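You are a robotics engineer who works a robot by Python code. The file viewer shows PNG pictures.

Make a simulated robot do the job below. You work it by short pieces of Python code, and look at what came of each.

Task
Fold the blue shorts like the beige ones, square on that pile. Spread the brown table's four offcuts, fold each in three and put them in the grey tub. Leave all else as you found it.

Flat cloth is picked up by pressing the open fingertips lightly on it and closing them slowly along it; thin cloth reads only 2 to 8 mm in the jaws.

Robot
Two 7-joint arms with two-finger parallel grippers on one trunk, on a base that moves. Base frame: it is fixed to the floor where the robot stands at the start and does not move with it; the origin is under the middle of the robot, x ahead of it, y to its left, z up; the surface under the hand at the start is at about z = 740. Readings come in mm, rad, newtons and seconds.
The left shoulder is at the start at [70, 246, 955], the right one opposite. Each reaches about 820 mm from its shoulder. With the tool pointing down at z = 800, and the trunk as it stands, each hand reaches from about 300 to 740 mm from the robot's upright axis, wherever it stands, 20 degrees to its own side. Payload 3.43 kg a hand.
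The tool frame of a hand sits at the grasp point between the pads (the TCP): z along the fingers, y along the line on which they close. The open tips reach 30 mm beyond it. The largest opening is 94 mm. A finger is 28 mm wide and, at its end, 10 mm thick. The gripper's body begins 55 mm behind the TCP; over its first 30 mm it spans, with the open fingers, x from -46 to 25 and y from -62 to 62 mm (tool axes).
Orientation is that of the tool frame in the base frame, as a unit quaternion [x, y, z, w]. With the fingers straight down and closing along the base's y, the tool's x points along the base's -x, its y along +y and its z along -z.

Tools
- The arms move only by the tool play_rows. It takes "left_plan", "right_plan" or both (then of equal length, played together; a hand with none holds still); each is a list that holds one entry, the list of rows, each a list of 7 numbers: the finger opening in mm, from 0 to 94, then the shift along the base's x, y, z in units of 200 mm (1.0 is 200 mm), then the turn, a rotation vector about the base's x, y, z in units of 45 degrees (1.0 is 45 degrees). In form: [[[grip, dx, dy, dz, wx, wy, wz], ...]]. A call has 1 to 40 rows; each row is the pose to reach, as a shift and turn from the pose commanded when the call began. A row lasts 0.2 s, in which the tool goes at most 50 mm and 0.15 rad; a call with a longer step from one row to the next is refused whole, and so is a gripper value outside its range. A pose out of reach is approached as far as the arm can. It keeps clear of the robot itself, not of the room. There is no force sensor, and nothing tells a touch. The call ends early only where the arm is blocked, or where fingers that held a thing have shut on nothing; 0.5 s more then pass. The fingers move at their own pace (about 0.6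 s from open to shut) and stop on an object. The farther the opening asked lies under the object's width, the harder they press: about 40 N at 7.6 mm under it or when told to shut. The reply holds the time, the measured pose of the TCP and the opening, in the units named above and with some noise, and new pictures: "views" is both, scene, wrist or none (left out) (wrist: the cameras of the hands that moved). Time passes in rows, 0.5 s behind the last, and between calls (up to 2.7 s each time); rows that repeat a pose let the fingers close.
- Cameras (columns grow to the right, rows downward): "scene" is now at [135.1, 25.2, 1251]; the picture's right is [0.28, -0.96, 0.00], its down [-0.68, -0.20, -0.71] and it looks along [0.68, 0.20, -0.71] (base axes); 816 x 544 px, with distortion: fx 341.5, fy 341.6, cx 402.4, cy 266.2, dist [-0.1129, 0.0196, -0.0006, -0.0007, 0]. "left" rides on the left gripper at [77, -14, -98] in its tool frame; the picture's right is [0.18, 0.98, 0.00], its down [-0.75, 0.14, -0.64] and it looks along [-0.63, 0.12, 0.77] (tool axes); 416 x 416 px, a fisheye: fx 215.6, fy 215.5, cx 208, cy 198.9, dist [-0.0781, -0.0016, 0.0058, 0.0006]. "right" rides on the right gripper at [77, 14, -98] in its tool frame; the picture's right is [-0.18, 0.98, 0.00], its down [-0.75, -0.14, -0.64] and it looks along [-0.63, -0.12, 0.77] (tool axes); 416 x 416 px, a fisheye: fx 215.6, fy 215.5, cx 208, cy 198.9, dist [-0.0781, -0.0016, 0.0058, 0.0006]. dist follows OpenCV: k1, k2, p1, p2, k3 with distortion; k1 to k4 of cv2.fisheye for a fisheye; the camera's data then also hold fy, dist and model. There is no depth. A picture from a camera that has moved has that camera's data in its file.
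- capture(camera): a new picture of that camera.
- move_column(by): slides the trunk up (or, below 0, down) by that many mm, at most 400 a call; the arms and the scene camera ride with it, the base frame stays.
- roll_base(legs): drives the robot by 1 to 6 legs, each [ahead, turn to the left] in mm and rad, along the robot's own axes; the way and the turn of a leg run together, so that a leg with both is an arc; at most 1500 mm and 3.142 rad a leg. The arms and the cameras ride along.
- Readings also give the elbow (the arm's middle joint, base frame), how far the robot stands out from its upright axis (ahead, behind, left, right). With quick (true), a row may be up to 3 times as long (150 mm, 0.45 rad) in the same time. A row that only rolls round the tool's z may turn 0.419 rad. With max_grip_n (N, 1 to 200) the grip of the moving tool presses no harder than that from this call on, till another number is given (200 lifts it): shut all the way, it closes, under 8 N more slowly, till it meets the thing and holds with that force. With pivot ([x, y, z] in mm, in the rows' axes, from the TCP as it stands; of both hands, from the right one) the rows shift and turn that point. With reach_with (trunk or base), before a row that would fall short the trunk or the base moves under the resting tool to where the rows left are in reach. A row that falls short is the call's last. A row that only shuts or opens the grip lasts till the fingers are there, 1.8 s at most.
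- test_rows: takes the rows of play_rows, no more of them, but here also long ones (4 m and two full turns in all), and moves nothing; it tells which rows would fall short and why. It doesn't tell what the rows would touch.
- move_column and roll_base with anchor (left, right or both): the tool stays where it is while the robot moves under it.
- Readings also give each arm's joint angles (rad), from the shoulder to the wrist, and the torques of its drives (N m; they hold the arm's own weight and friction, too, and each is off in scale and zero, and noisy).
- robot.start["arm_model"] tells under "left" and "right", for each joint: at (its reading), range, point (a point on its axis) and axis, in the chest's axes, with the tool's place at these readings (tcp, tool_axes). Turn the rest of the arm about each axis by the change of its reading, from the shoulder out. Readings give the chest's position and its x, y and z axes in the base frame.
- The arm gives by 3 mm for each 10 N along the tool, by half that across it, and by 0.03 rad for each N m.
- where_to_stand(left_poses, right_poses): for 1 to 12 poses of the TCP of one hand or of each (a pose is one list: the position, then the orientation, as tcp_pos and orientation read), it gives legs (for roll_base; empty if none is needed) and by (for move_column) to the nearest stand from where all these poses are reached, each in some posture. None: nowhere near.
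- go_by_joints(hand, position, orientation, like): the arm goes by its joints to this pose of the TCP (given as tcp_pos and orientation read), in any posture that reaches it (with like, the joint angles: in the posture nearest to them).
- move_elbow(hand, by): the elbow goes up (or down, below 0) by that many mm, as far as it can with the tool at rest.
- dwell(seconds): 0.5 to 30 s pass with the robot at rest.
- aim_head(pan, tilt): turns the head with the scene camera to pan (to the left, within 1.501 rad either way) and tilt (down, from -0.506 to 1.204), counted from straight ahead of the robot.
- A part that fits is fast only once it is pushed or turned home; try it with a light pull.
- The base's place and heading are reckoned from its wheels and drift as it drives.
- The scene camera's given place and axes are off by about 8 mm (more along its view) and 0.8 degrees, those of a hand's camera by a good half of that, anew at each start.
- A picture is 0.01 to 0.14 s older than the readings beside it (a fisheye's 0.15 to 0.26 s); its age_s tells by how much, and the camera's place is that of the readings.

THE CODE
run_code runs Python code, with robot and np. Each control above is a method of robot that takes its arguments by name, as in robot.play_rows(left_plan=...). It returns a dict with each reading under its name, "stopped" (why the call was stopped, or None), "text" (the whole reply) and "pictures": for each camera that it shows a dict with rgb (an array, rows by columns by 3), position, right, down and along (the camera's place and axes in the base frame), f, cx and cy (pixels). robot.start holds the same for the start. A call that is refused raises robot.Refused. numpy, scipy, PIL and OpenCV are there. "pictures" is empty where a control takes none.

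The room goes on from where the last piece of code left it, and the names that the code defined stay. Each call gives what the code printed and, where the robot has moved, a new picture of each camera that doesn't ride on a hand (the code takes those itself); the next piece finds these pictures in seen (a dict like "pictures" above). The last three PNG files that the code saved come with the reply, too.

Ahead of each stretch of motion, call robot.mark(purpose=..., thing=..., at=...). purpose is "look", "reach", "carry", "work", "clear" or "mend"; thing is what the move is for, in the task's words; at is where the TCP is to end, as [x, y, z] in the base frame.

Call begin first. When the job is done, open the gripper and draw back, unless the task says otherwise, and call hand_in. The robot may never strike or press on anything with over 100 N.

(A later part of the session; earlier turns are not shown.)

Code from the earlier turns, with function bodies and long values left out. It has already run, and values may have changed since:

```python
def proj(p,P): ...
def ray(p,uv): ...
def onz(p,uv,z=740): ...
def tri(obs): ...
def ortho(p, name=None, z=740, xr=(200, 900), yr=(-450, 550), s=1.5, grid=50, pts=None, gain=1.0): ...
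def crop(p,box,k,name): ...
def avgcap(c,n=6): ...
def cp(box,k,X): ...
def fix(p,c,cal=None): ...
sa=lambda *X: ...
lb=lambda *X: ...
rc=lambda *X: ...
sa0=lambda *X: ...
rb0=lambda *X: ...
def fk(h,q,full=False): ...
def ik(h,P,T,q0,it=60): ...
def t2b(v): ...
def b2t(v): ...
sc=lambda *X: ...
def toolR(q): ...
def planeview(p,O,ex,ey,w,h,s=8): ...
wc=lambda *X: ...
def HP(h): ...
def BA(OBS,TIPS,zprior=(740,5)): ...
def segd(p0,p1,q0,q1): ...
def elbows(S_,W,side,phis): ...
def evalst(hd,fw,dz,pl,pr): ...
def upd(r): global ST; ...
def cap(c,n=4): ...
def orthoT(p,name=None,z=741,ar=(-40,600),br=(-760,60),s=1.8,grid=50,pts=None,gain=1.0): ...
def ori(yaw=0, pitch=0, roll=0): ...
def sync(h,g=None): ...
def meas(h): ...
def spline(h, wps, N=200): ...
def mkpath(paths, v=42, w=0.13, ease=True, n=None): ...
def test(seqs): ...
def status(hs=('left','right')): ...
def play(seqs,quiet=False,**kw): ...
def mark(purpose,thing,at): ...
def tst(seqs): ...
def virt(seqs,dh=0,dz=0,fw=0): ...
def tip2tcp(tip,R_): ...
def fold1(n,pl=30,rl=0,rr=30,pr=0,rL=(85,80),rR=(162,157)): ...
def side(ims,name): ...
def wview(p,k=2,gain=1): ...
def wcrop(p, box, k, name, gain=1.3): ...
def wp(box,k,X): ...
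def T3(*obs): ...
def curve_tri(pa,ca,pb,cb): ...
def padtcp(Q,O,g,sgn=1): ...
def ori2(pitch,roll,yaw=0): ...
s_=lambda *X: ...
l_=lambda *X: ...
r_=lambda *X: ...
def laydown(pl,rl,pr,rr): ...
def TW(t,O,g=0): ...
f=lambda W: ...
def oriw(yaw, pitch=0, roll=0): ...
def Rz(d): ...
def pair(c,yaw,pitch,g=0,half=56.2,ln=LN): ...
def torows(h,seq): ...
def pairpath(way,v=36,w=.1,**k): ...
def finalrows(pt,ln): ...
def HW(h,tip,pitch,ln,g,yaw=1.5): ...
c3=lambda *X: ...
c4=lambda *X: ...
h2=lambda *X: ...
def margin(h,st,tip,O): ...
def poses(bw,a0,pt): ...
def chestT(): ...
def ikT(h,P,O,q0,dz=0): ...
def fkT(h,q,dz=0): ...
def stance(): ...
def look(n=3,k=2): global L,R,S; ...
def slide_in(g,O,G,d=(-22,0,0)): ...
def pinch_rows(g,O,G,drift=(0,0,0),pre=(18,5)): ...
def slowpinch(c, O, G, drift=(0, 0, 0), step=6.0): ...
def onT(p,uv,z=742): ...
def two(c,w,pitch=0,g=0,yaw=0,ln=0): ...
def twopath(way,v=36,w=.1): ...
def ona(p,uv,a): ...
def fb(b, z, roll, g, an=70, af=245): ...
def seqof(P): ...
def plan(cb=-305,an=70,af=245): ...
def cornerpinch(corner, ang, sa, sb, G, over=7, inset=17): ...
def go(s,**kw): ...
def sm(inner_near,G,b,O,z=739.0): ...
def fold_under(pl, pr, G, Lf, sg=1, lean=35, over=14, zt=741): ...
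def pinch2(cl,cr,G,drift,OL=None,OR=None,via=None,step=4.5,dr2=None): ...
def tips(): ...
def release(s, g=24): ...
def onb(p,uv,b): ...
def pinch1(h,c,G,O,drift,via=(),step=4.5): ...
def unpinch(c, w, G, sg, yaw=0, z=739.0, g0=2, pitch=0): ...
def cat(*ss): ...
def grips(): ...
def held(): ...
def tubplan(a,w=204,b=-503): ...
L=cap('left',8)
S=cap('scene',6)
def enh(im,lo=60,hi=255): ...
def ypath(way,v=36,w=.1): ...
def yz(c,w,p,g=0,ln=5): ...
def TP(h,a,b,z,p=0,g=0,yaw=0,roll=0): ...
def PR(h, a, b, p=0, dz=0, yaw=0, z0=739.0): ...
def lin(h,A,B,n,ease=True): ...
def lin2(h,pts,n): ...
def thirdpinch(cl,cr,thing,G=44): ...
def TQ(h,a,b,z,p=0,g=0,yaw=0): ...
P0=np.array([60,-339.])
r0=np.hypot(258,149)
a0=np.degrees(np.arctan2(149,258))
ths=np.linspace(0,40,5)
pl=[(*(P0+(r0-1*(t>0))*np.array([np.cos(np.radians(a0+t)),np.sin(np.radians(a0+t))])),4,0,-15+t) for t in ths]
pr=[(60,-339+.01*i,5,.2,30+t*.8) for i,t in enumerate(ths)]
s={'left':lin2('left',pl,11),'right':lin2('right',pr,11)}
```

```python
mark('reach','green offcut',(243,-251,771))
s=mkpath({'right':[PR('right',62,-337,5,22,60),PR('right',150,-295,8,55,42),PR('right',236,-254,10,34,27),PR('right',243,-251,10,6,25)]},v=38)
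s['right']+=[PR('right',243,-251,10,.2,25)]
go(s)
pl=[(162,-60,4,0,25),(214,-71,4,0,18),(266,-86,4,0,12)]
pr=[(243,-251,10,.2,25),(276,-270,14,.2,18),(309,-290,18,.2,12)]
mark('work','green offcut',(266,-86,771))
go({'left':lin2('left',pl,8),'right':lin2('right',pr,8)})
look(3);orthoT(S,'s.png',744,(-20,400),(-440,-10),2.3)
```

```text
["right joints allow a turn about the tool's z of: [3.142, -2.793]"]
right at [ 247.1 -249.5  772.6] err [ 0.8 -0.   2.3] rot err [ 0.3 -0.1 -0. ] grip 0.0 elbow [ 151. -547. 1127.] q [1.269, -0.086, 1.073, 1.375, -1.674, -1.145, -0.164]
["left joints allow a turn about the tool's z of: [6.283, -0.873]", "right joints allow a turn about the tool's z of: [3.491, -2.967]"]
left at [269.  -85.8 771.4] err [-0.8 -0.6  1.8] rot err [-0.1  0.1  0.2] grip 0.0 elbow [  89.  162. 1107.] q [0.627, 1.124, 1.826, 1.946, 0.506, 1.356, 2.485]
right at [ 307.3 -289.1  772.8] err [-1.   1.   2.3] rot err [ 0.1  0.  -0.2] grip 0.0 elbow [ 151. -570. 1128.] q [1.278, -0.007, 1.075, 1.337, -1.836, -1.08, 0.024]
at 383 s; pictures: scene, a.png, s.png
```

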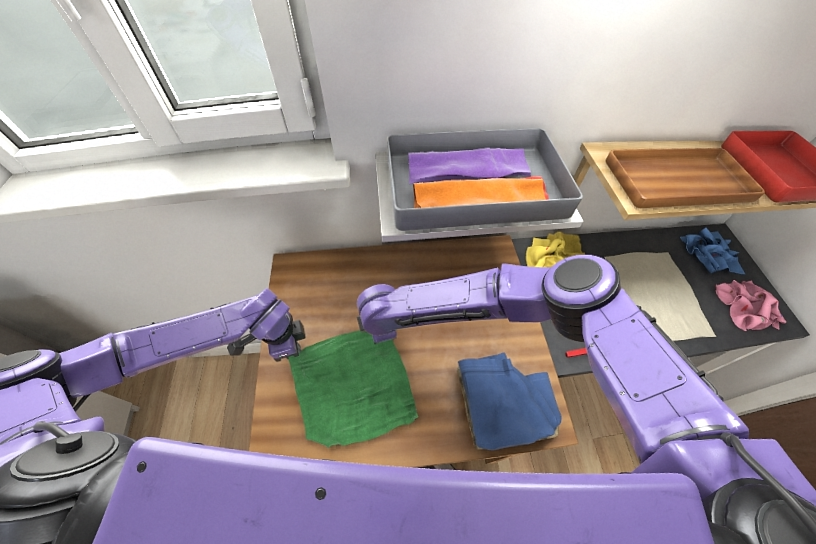

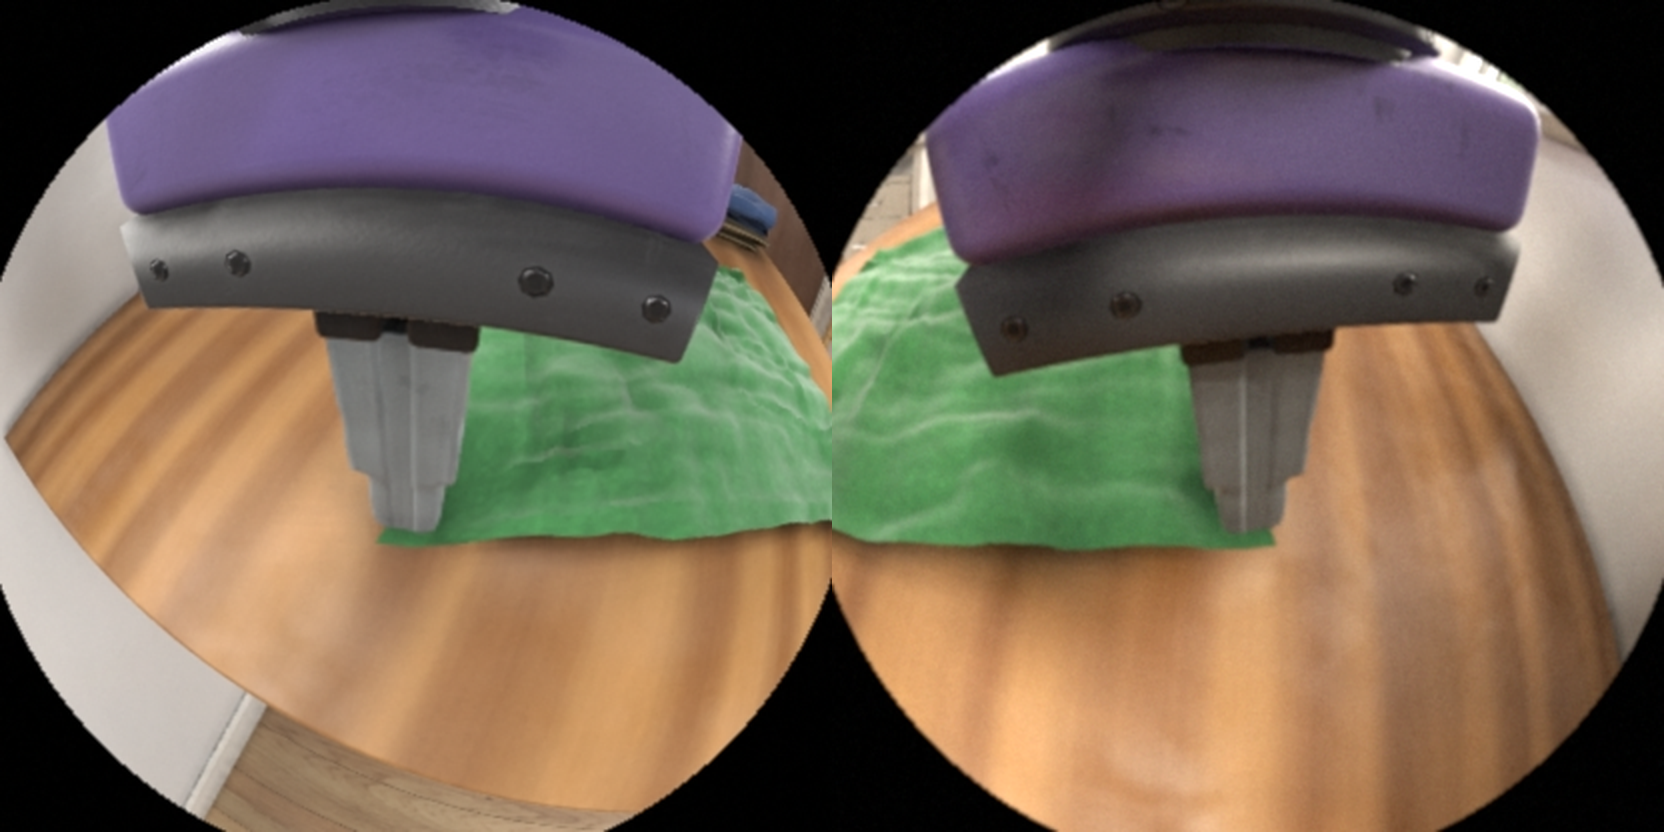

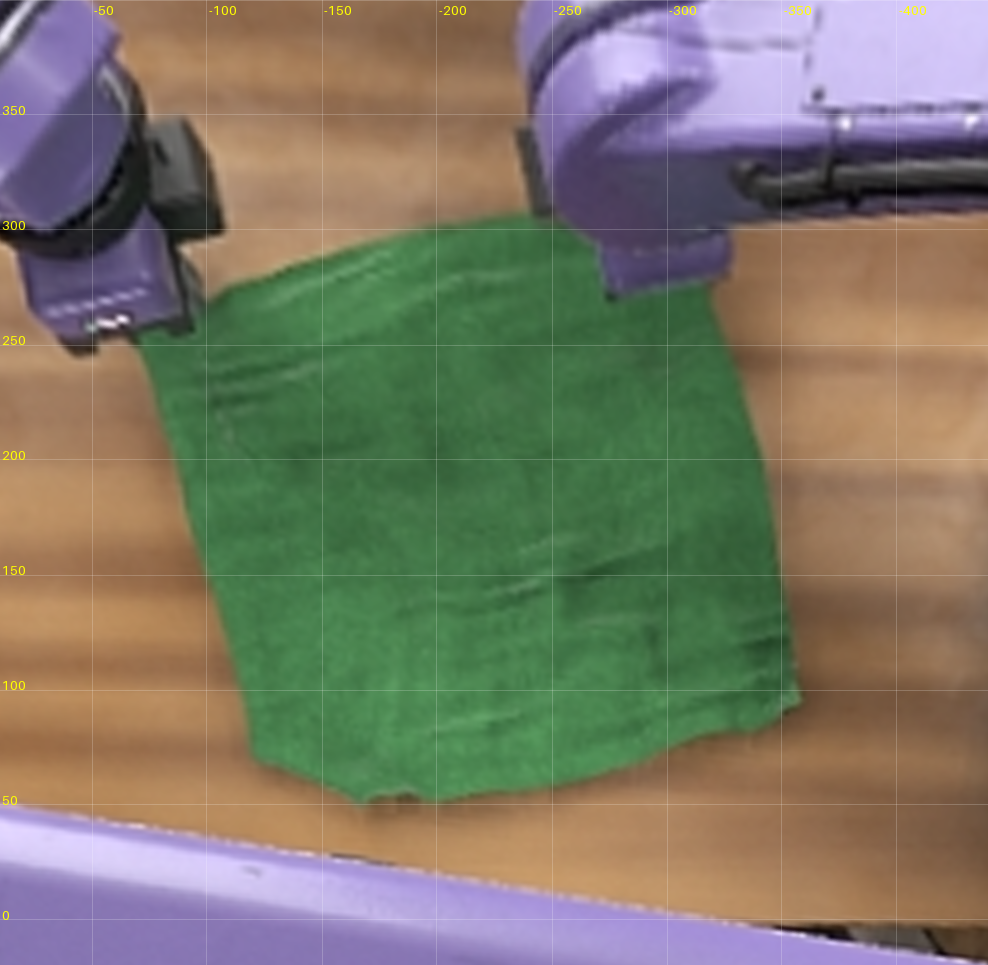

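```python
mark('reach','green offcut',(66,-140,790))
s=mkpath({'left':[PR('left',263,-87,3,22,10),PR('left',170,-108,-5,46,-6),PR('left',85,-131,-10,32,-21),PR('left',72,-141,-9,16,-25)]},v=36)
go(s)
look(4)
side([enh(wcrop(L,(150,200,330,330),6,None,1.1))],'b.png');orthoT(L,'o.png',743,(10,160),(-230,-80),5,25)
```

```text
["left joints allow a turn about the tool's z of: [6.283, -1.396]"]
left at [  69.1 -139.5  786.5] err [ 0.9 -0.3  0.5] rot err [0.2 0.  0.3] grip 0.0 elbow [  80.  160. 1094.] q [0.588, 1.105, 1.529, 2.344, 0.244, 1.614, 2.189]
at 386 s; pictures: scene, a.png, b.png, o.png
```

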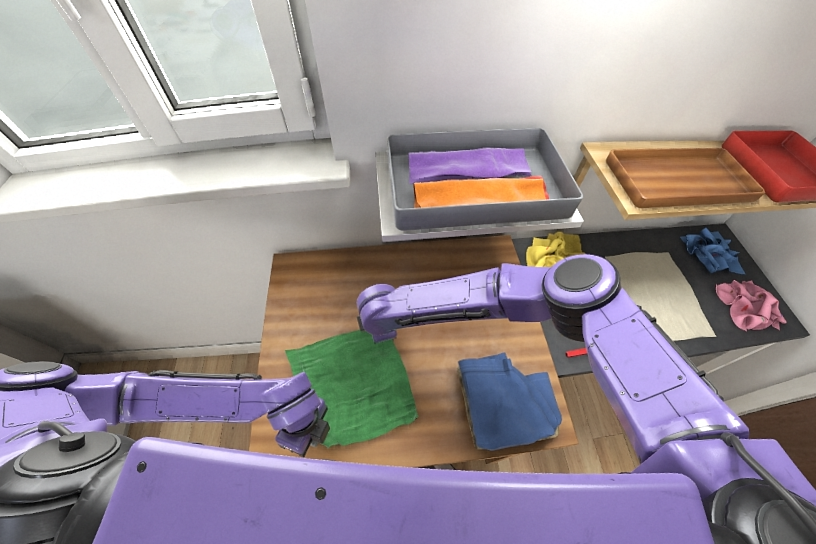

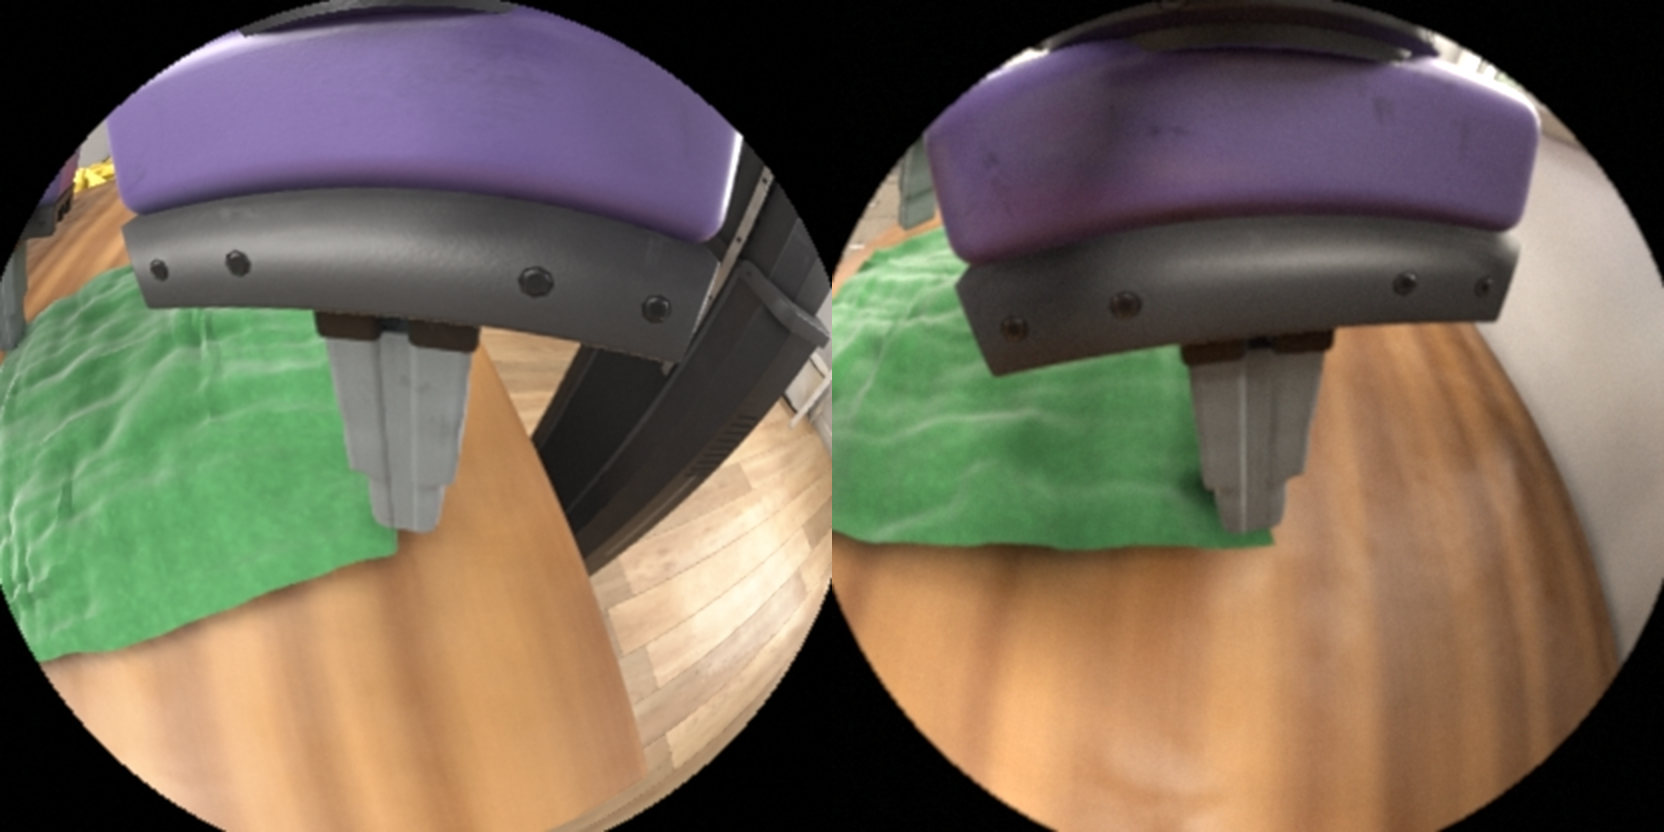

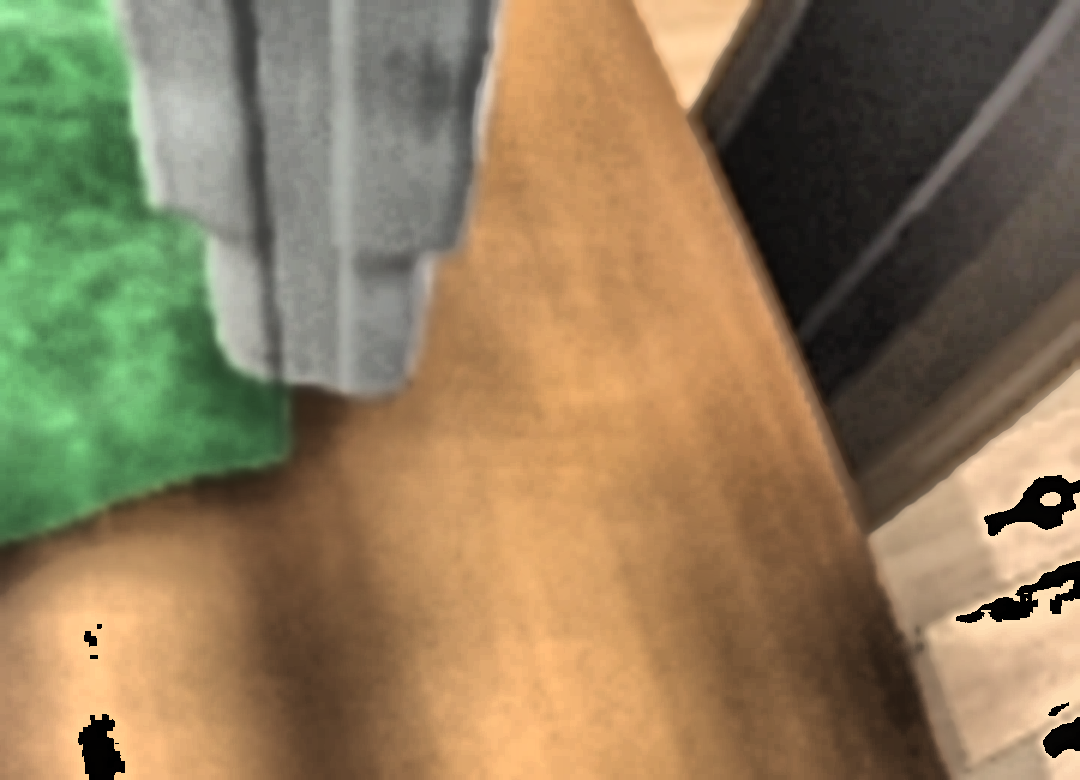

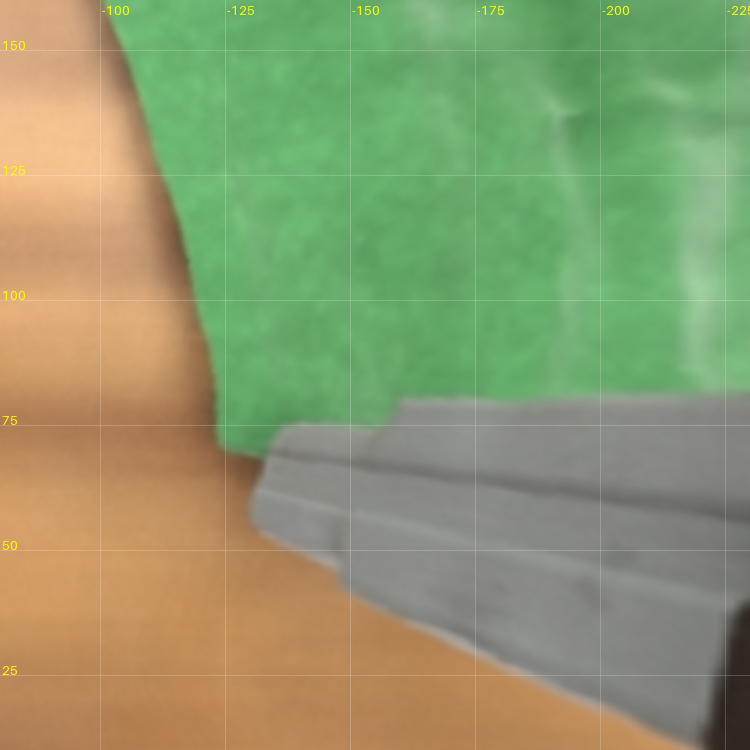

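```python
mark('work','green offcut',(110,-164,771))
sl=[PR('left',68,-141,-4,7,-25),PR('left',66,-141,0,.6,-25),PR('left',66,-141,0,.55,-25)]+lin('left',(66,-141,0,.6,-25),(110,-163,0,.4,-25),7)
sr=[PR('right',309,-290,18,.2+.03*i,12) for i in range(3)]+lin('right',(309,-290,18,.2,12),(353,-312,27,.2,12),7)
go({'left':sl,'right':sr})
look(4);orthoT(S,'s.png',744,(0,420),(-460,-30),2.3)
```

```text
["left joints allow a turn about the tool's z of: [6.283, -1.396]", "right joints allow a turn about the tool's z of: [3.665, -3.491]"]
left at [ 109.9 -163.3  771.2] err [-0.1 -0.3  1.8] rot err [ 0.  -0.3  0.2] grip 0.0 elbow [  85.  149. 1081.] q [0.567, 1.042, 1.567, 2.265, 0.145, 1.52, 2.238]
right at [ 347.1 -312.2  772.4] err [-0.4  1.   2.4] rot err [ 0.1 -0.1 -0.2] grip 0.0 elbow [ 149. -585. 1127.] q [1.276, 0.044, 1.051, 1.323, -2.073, -0.967, 0.087]
at 388 s; pictures: scene, a.png, s.png
```

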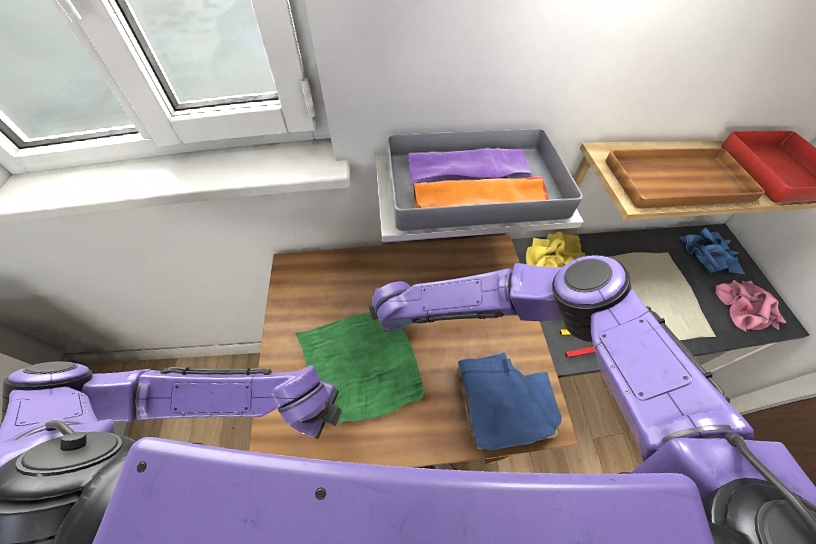

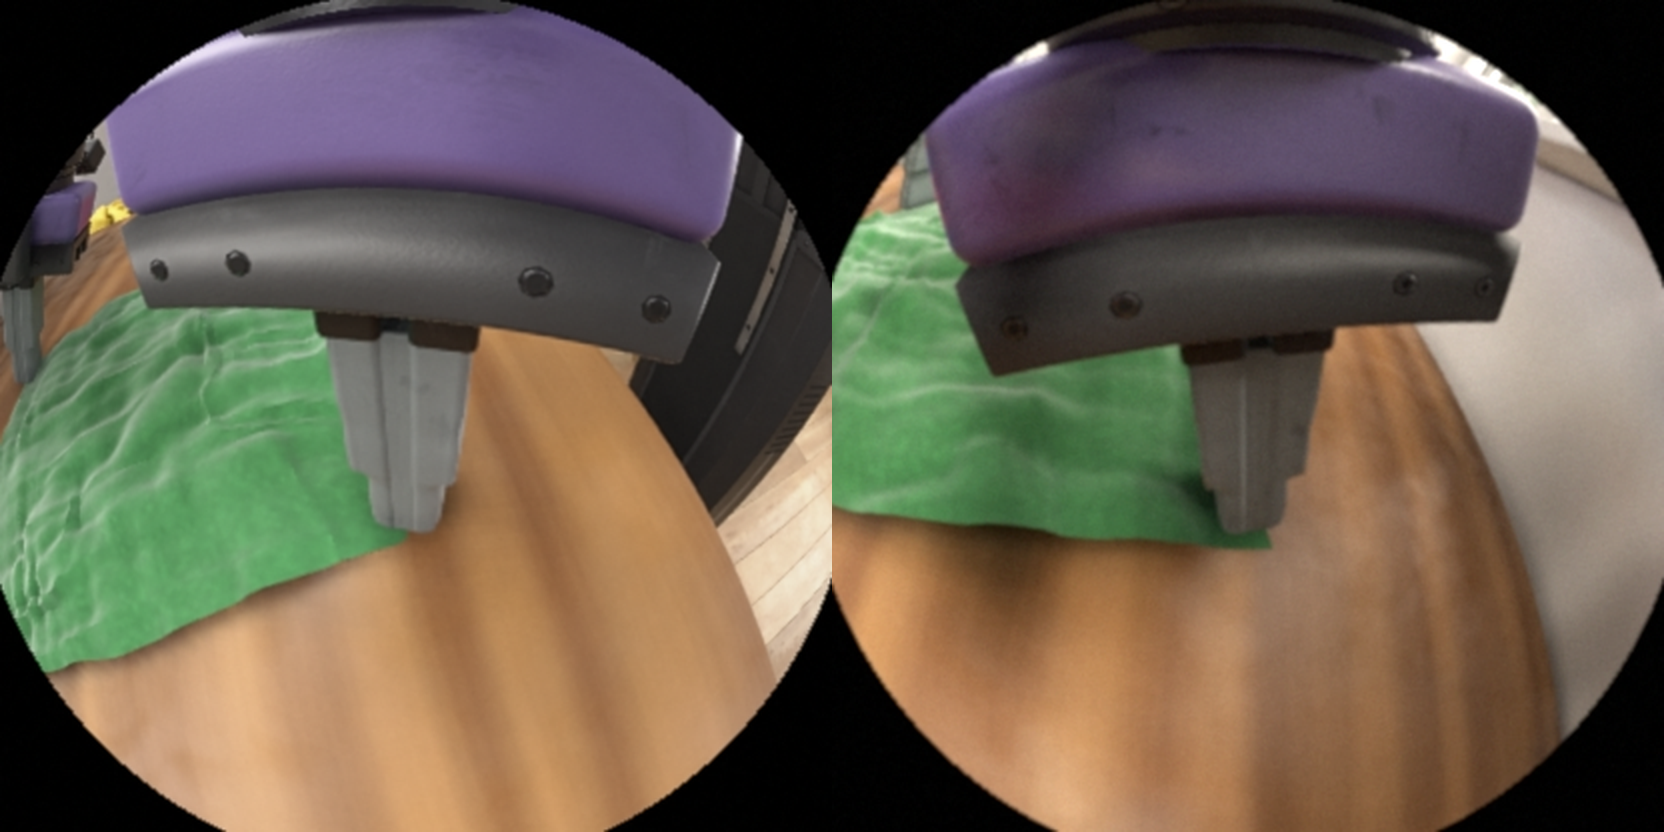

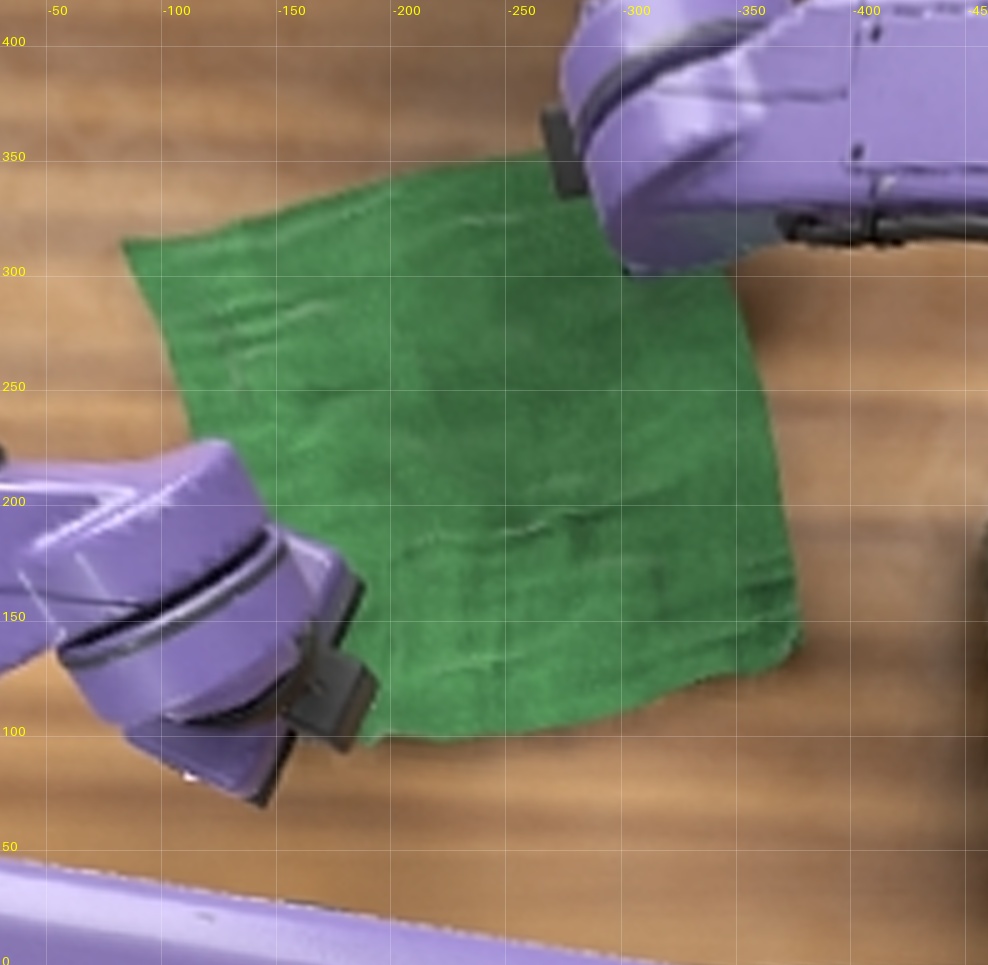

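```python
mark('mend','green offcut',(304,-102,771))
s=mkpath({'left':[PR('left',112,-162,0,22,-24),PR('left',205,-133,2,50,-18),PR('left',297,-104,4,30,-11),PR('left',304,-102,4,6,-10)],
          'right':[PR('right',349,-313,26,22,12),PR('right',255,-335,14,50,10),PR('right',160,-355,3,30,6),PR('right',154,-356,2,6,5)]},v=38)
s['left']+=[PR('left',304,-102,4,0,-10)];s['right']+=[PR('right',154,-356,2,.2,5)]
go(s)
look(2)
f=np.linspace(0,1,5)
piv=[np.array([154,-356.])+np.array([-109,-35])*t for t in f]
pl=[(*(p+294*np.array([np.cos(np.radians(59.5+22*t)),np.sin(np.radians(59.5+22*t))])),4-6*t,0,-10+16*t) for p,t in zip(piv,f)]
pr=[(*p,2,.2,5+20*t) for p,t in zip(piv,f)]
mark('mend','green offcut',(89,-100,771))
go({'left':lin2('left',pl,12),'right':lin2('right',pr,12)})
look(3);orthoT(S,'s.png',744,(-60,360),(-460,-30),2.3)
```

```text
["left joints allow a turn about the tool's z of: [5.76, -1.396]", "right joints allow a turn about the tool's z of: [2.793, -3.316]"]
left at [ 309.4 -102.9  771.4] err [ 1.5 -0.3  1.8] rot err [-0.1 -0.   0. ] grip 0.0 elbow [ 113.  143. 1101.] q [0.737, 1.031, 1.78, 1.813, 0.585, 1.34, 2.049]
right at [ 156.4 -355.4  771.6] err [0.4 0.4 2.1] rot err [ 0.2 -0.   0.1] grip 0.0 elbow [ 143. -640. 1143.] q [1.339, 0.227, 0.976, 1.834, -1.723, -1.21, 0.335]
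["left joints allow a turn about the tool's z of: [6.283, -0.349]", "right joints allow a turn about the tool's z of: [4.014, -3.316]"]
left at [  89.6 -101.5  771. ] err [ 3.1 -1.   1.7] rot err [-0.1 -0.5  0.2] grip 0.0 elbow [  43.  189. 1122.] q [0.386, 1.272, 1.682, 2.34, 0.194, 1.353, 2.733]
right at [  47.8 -390.2  771.6] err [1.  0.  2.1] rot err [ 0.3 -0.1 -0.1] grip 0.0 elbow [ 132. -664. 1139.] q [1.332, 0.309, 0.808, 2.155, -1.998, -1.257, 0.337]
at 394 s; pictures: scene, a.png, s.png
```

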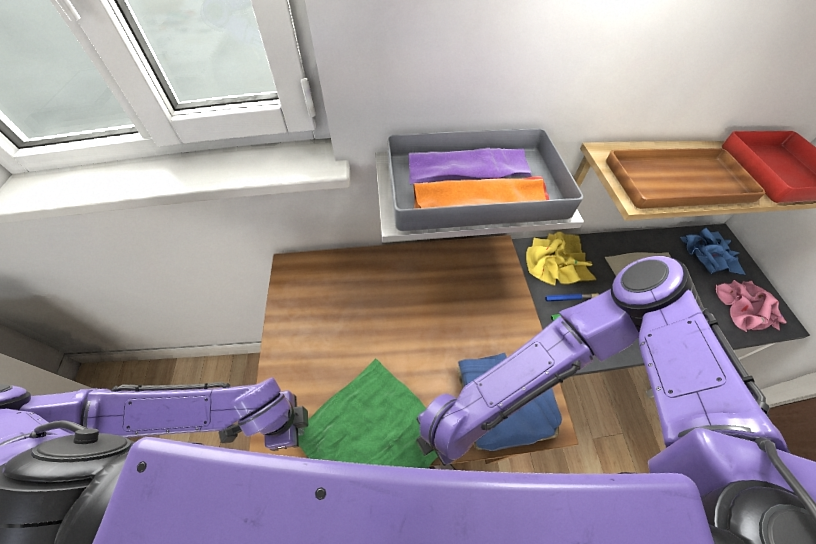

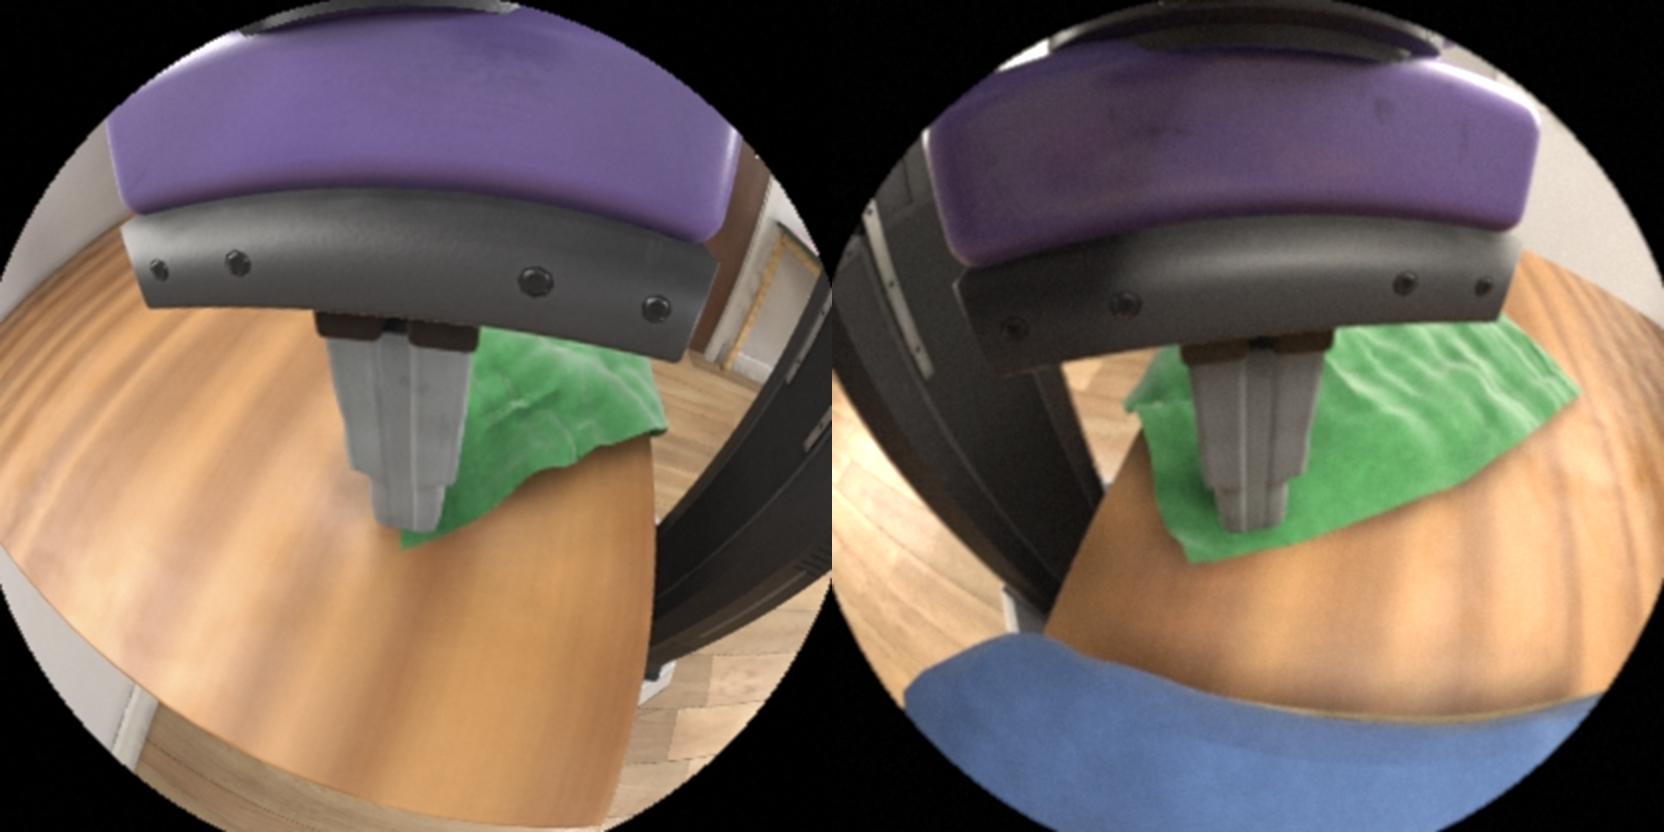

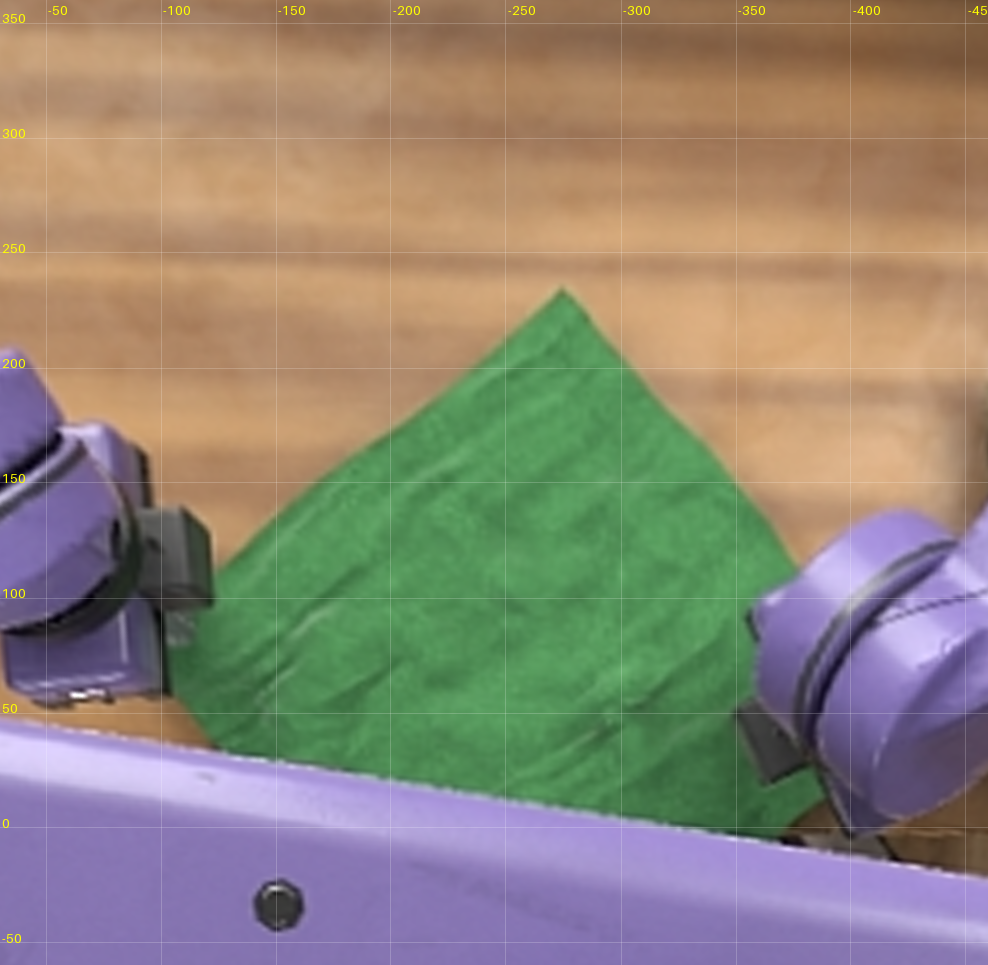

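```python
status()
look(1)
```

```text
left at [  89.6 -101.5  771. ] err [ 3.1 -1.   1.7] rot err [-0.1 -0.5  0.2] grip 0.0 elbow [  43.  189. 1122.] q [0.386, 1.272, 1.682, 2.34, 0.194, 1.353, 2.733]
right at [  47.8 -390.2  771.6] err [1.  0.  2.1] rot err [ 0.3 -0.1 -0.1] grip 0.0 elbow [ 132. -664. 1139.] q [1.332, 0.309, 0.808, 2.155, -1.998, -1.257, 0.337]
at 394 s; pictures: a.png
```

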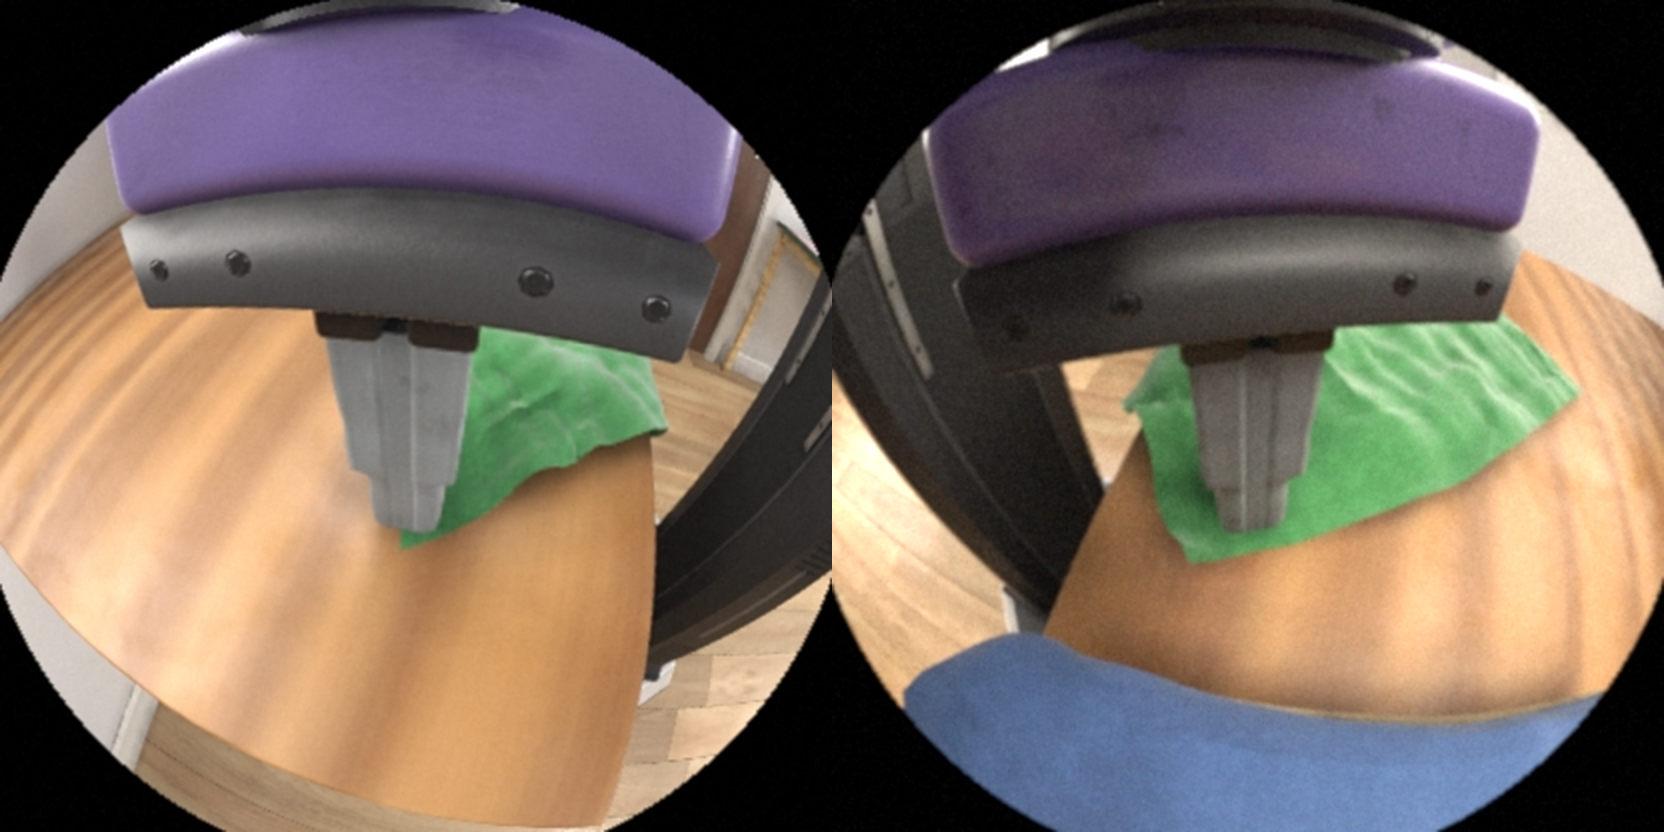

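```python
S=cap('scene',4)
orthoT(S,'b.png',ar=(-140,420),br=(-560,40),s=1.8)
crop(S,(0,0,816,544),2,'c.png')
```

```text
at 394 s; pictures: b.png, c.png
```

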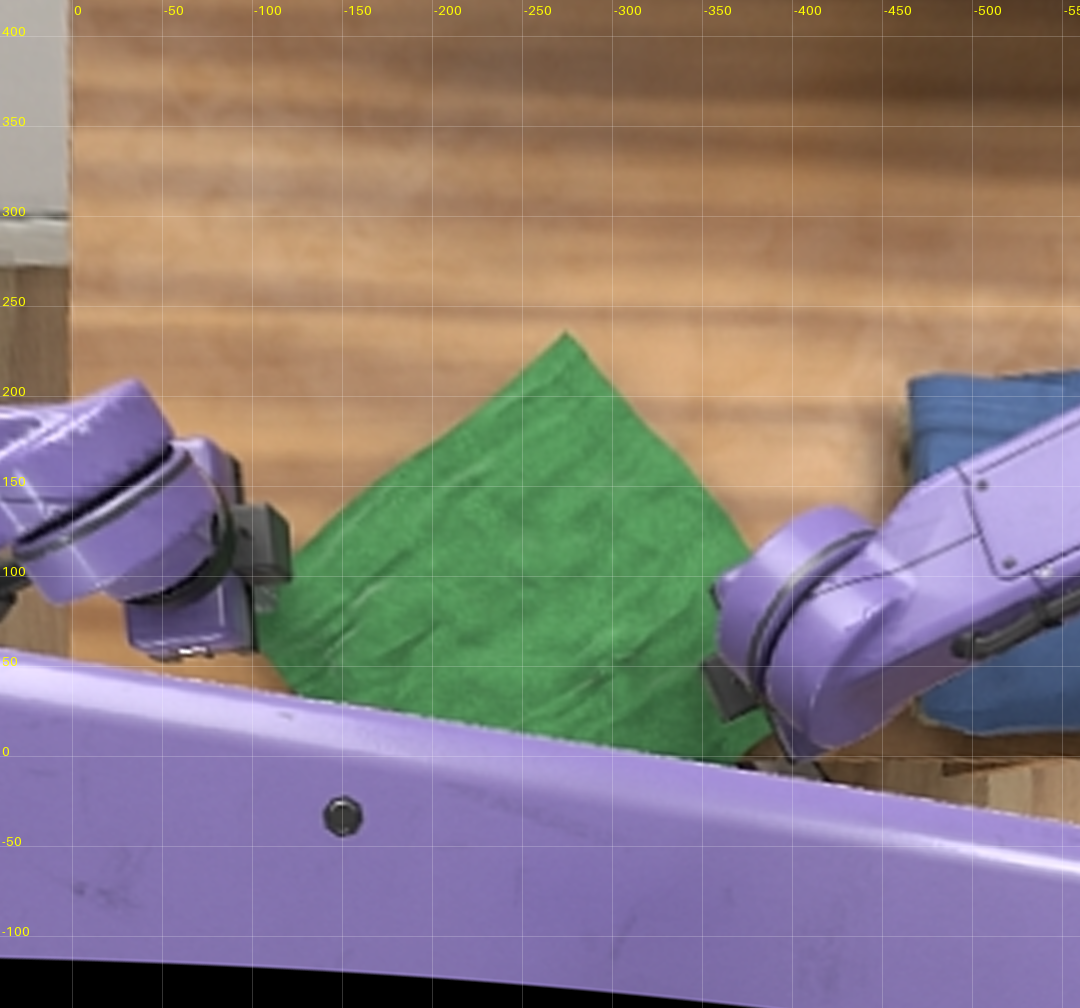

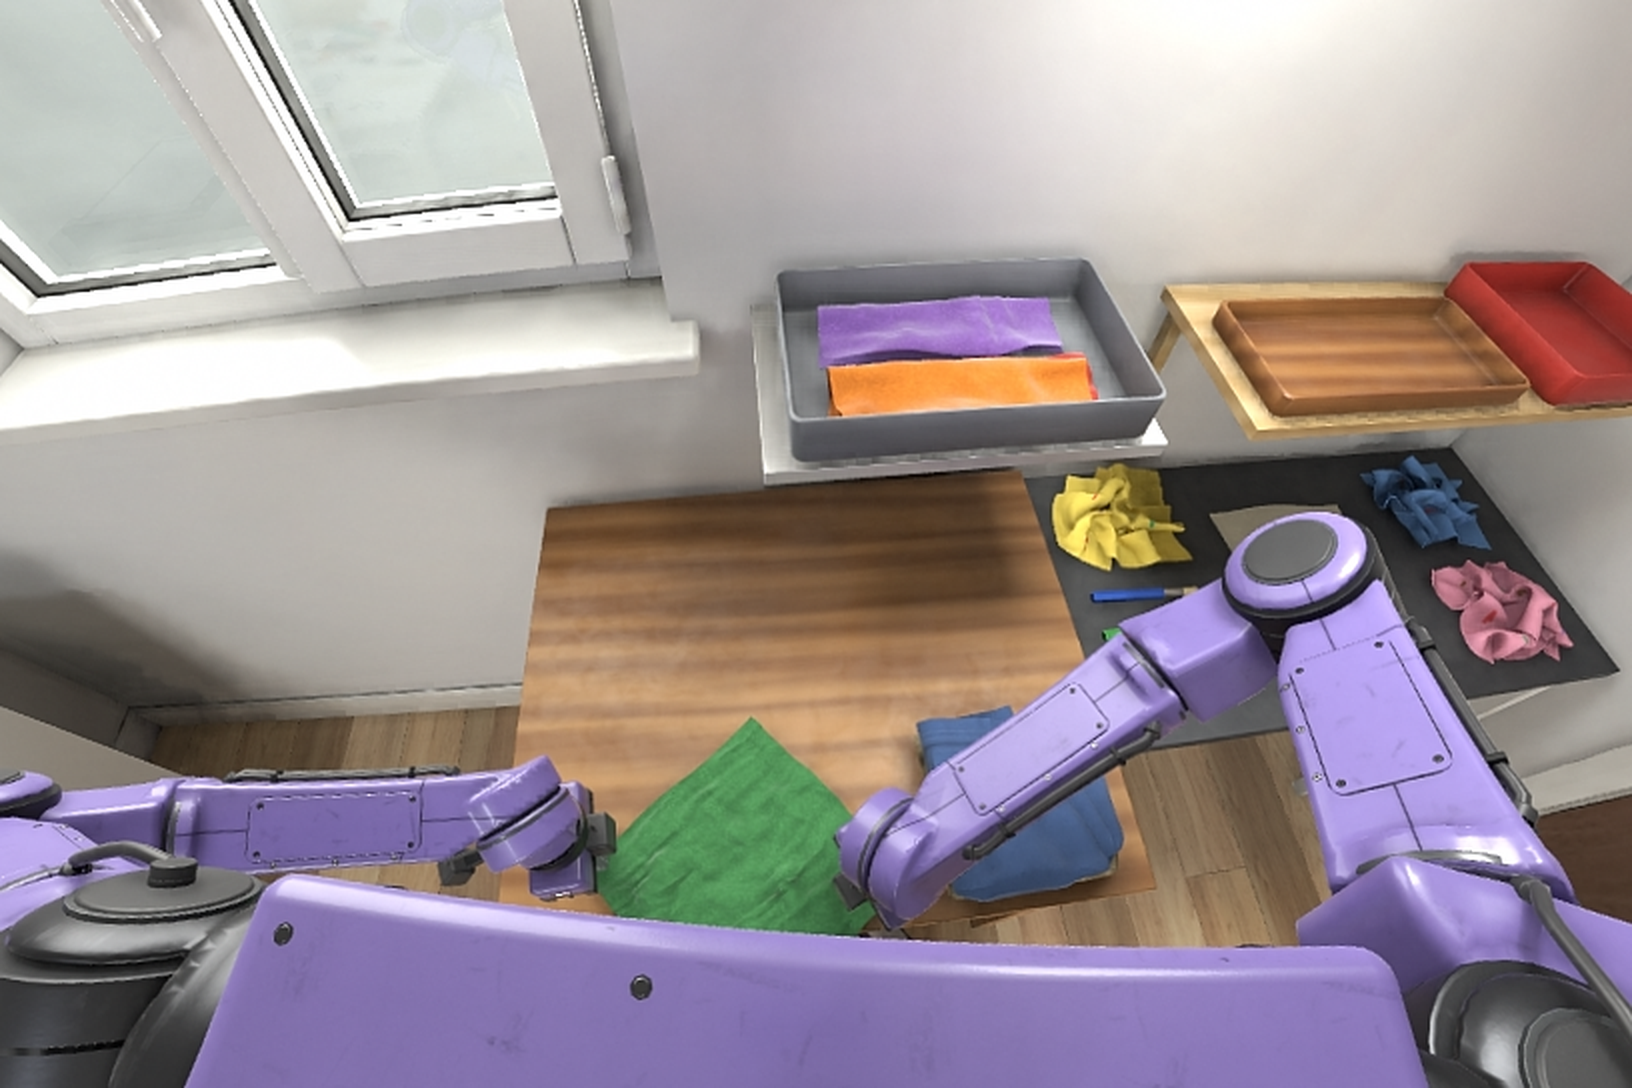

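```python
mark('mend','green offcut',(211,-271,770))
s=mkpath({'right':[PR('right',46,-390,2,20,25),PR('right',85,-362,4,48,26),PR('right',180,-292,9,42,29),PR('right',210,-272,10,14,30)]},v=40)
s['right']+= [PR('right',211,-271,10,5,30),PR('right',211,-271,10,.2,30)]
go(s)
look(2)
orthoT(S,'b.png',ar=(-140,420),br=(-560,40),s=1.8)
```

```text
["right joints allow a turn about the tool's z of: [3.665, -2.793]"]
right at [ 215.1 -268.8  772.6] err [0.9 0.4 2.3] rot err [ 0.2 -0.1 -0.1] grip 0.0 elbow [ 151. -572. 1130.] q [1.285, -0.002, 1.045, 1.546, -1.756, -1.145, -0.138]
at 396 s; pictures: scene, a.png, b.png
```

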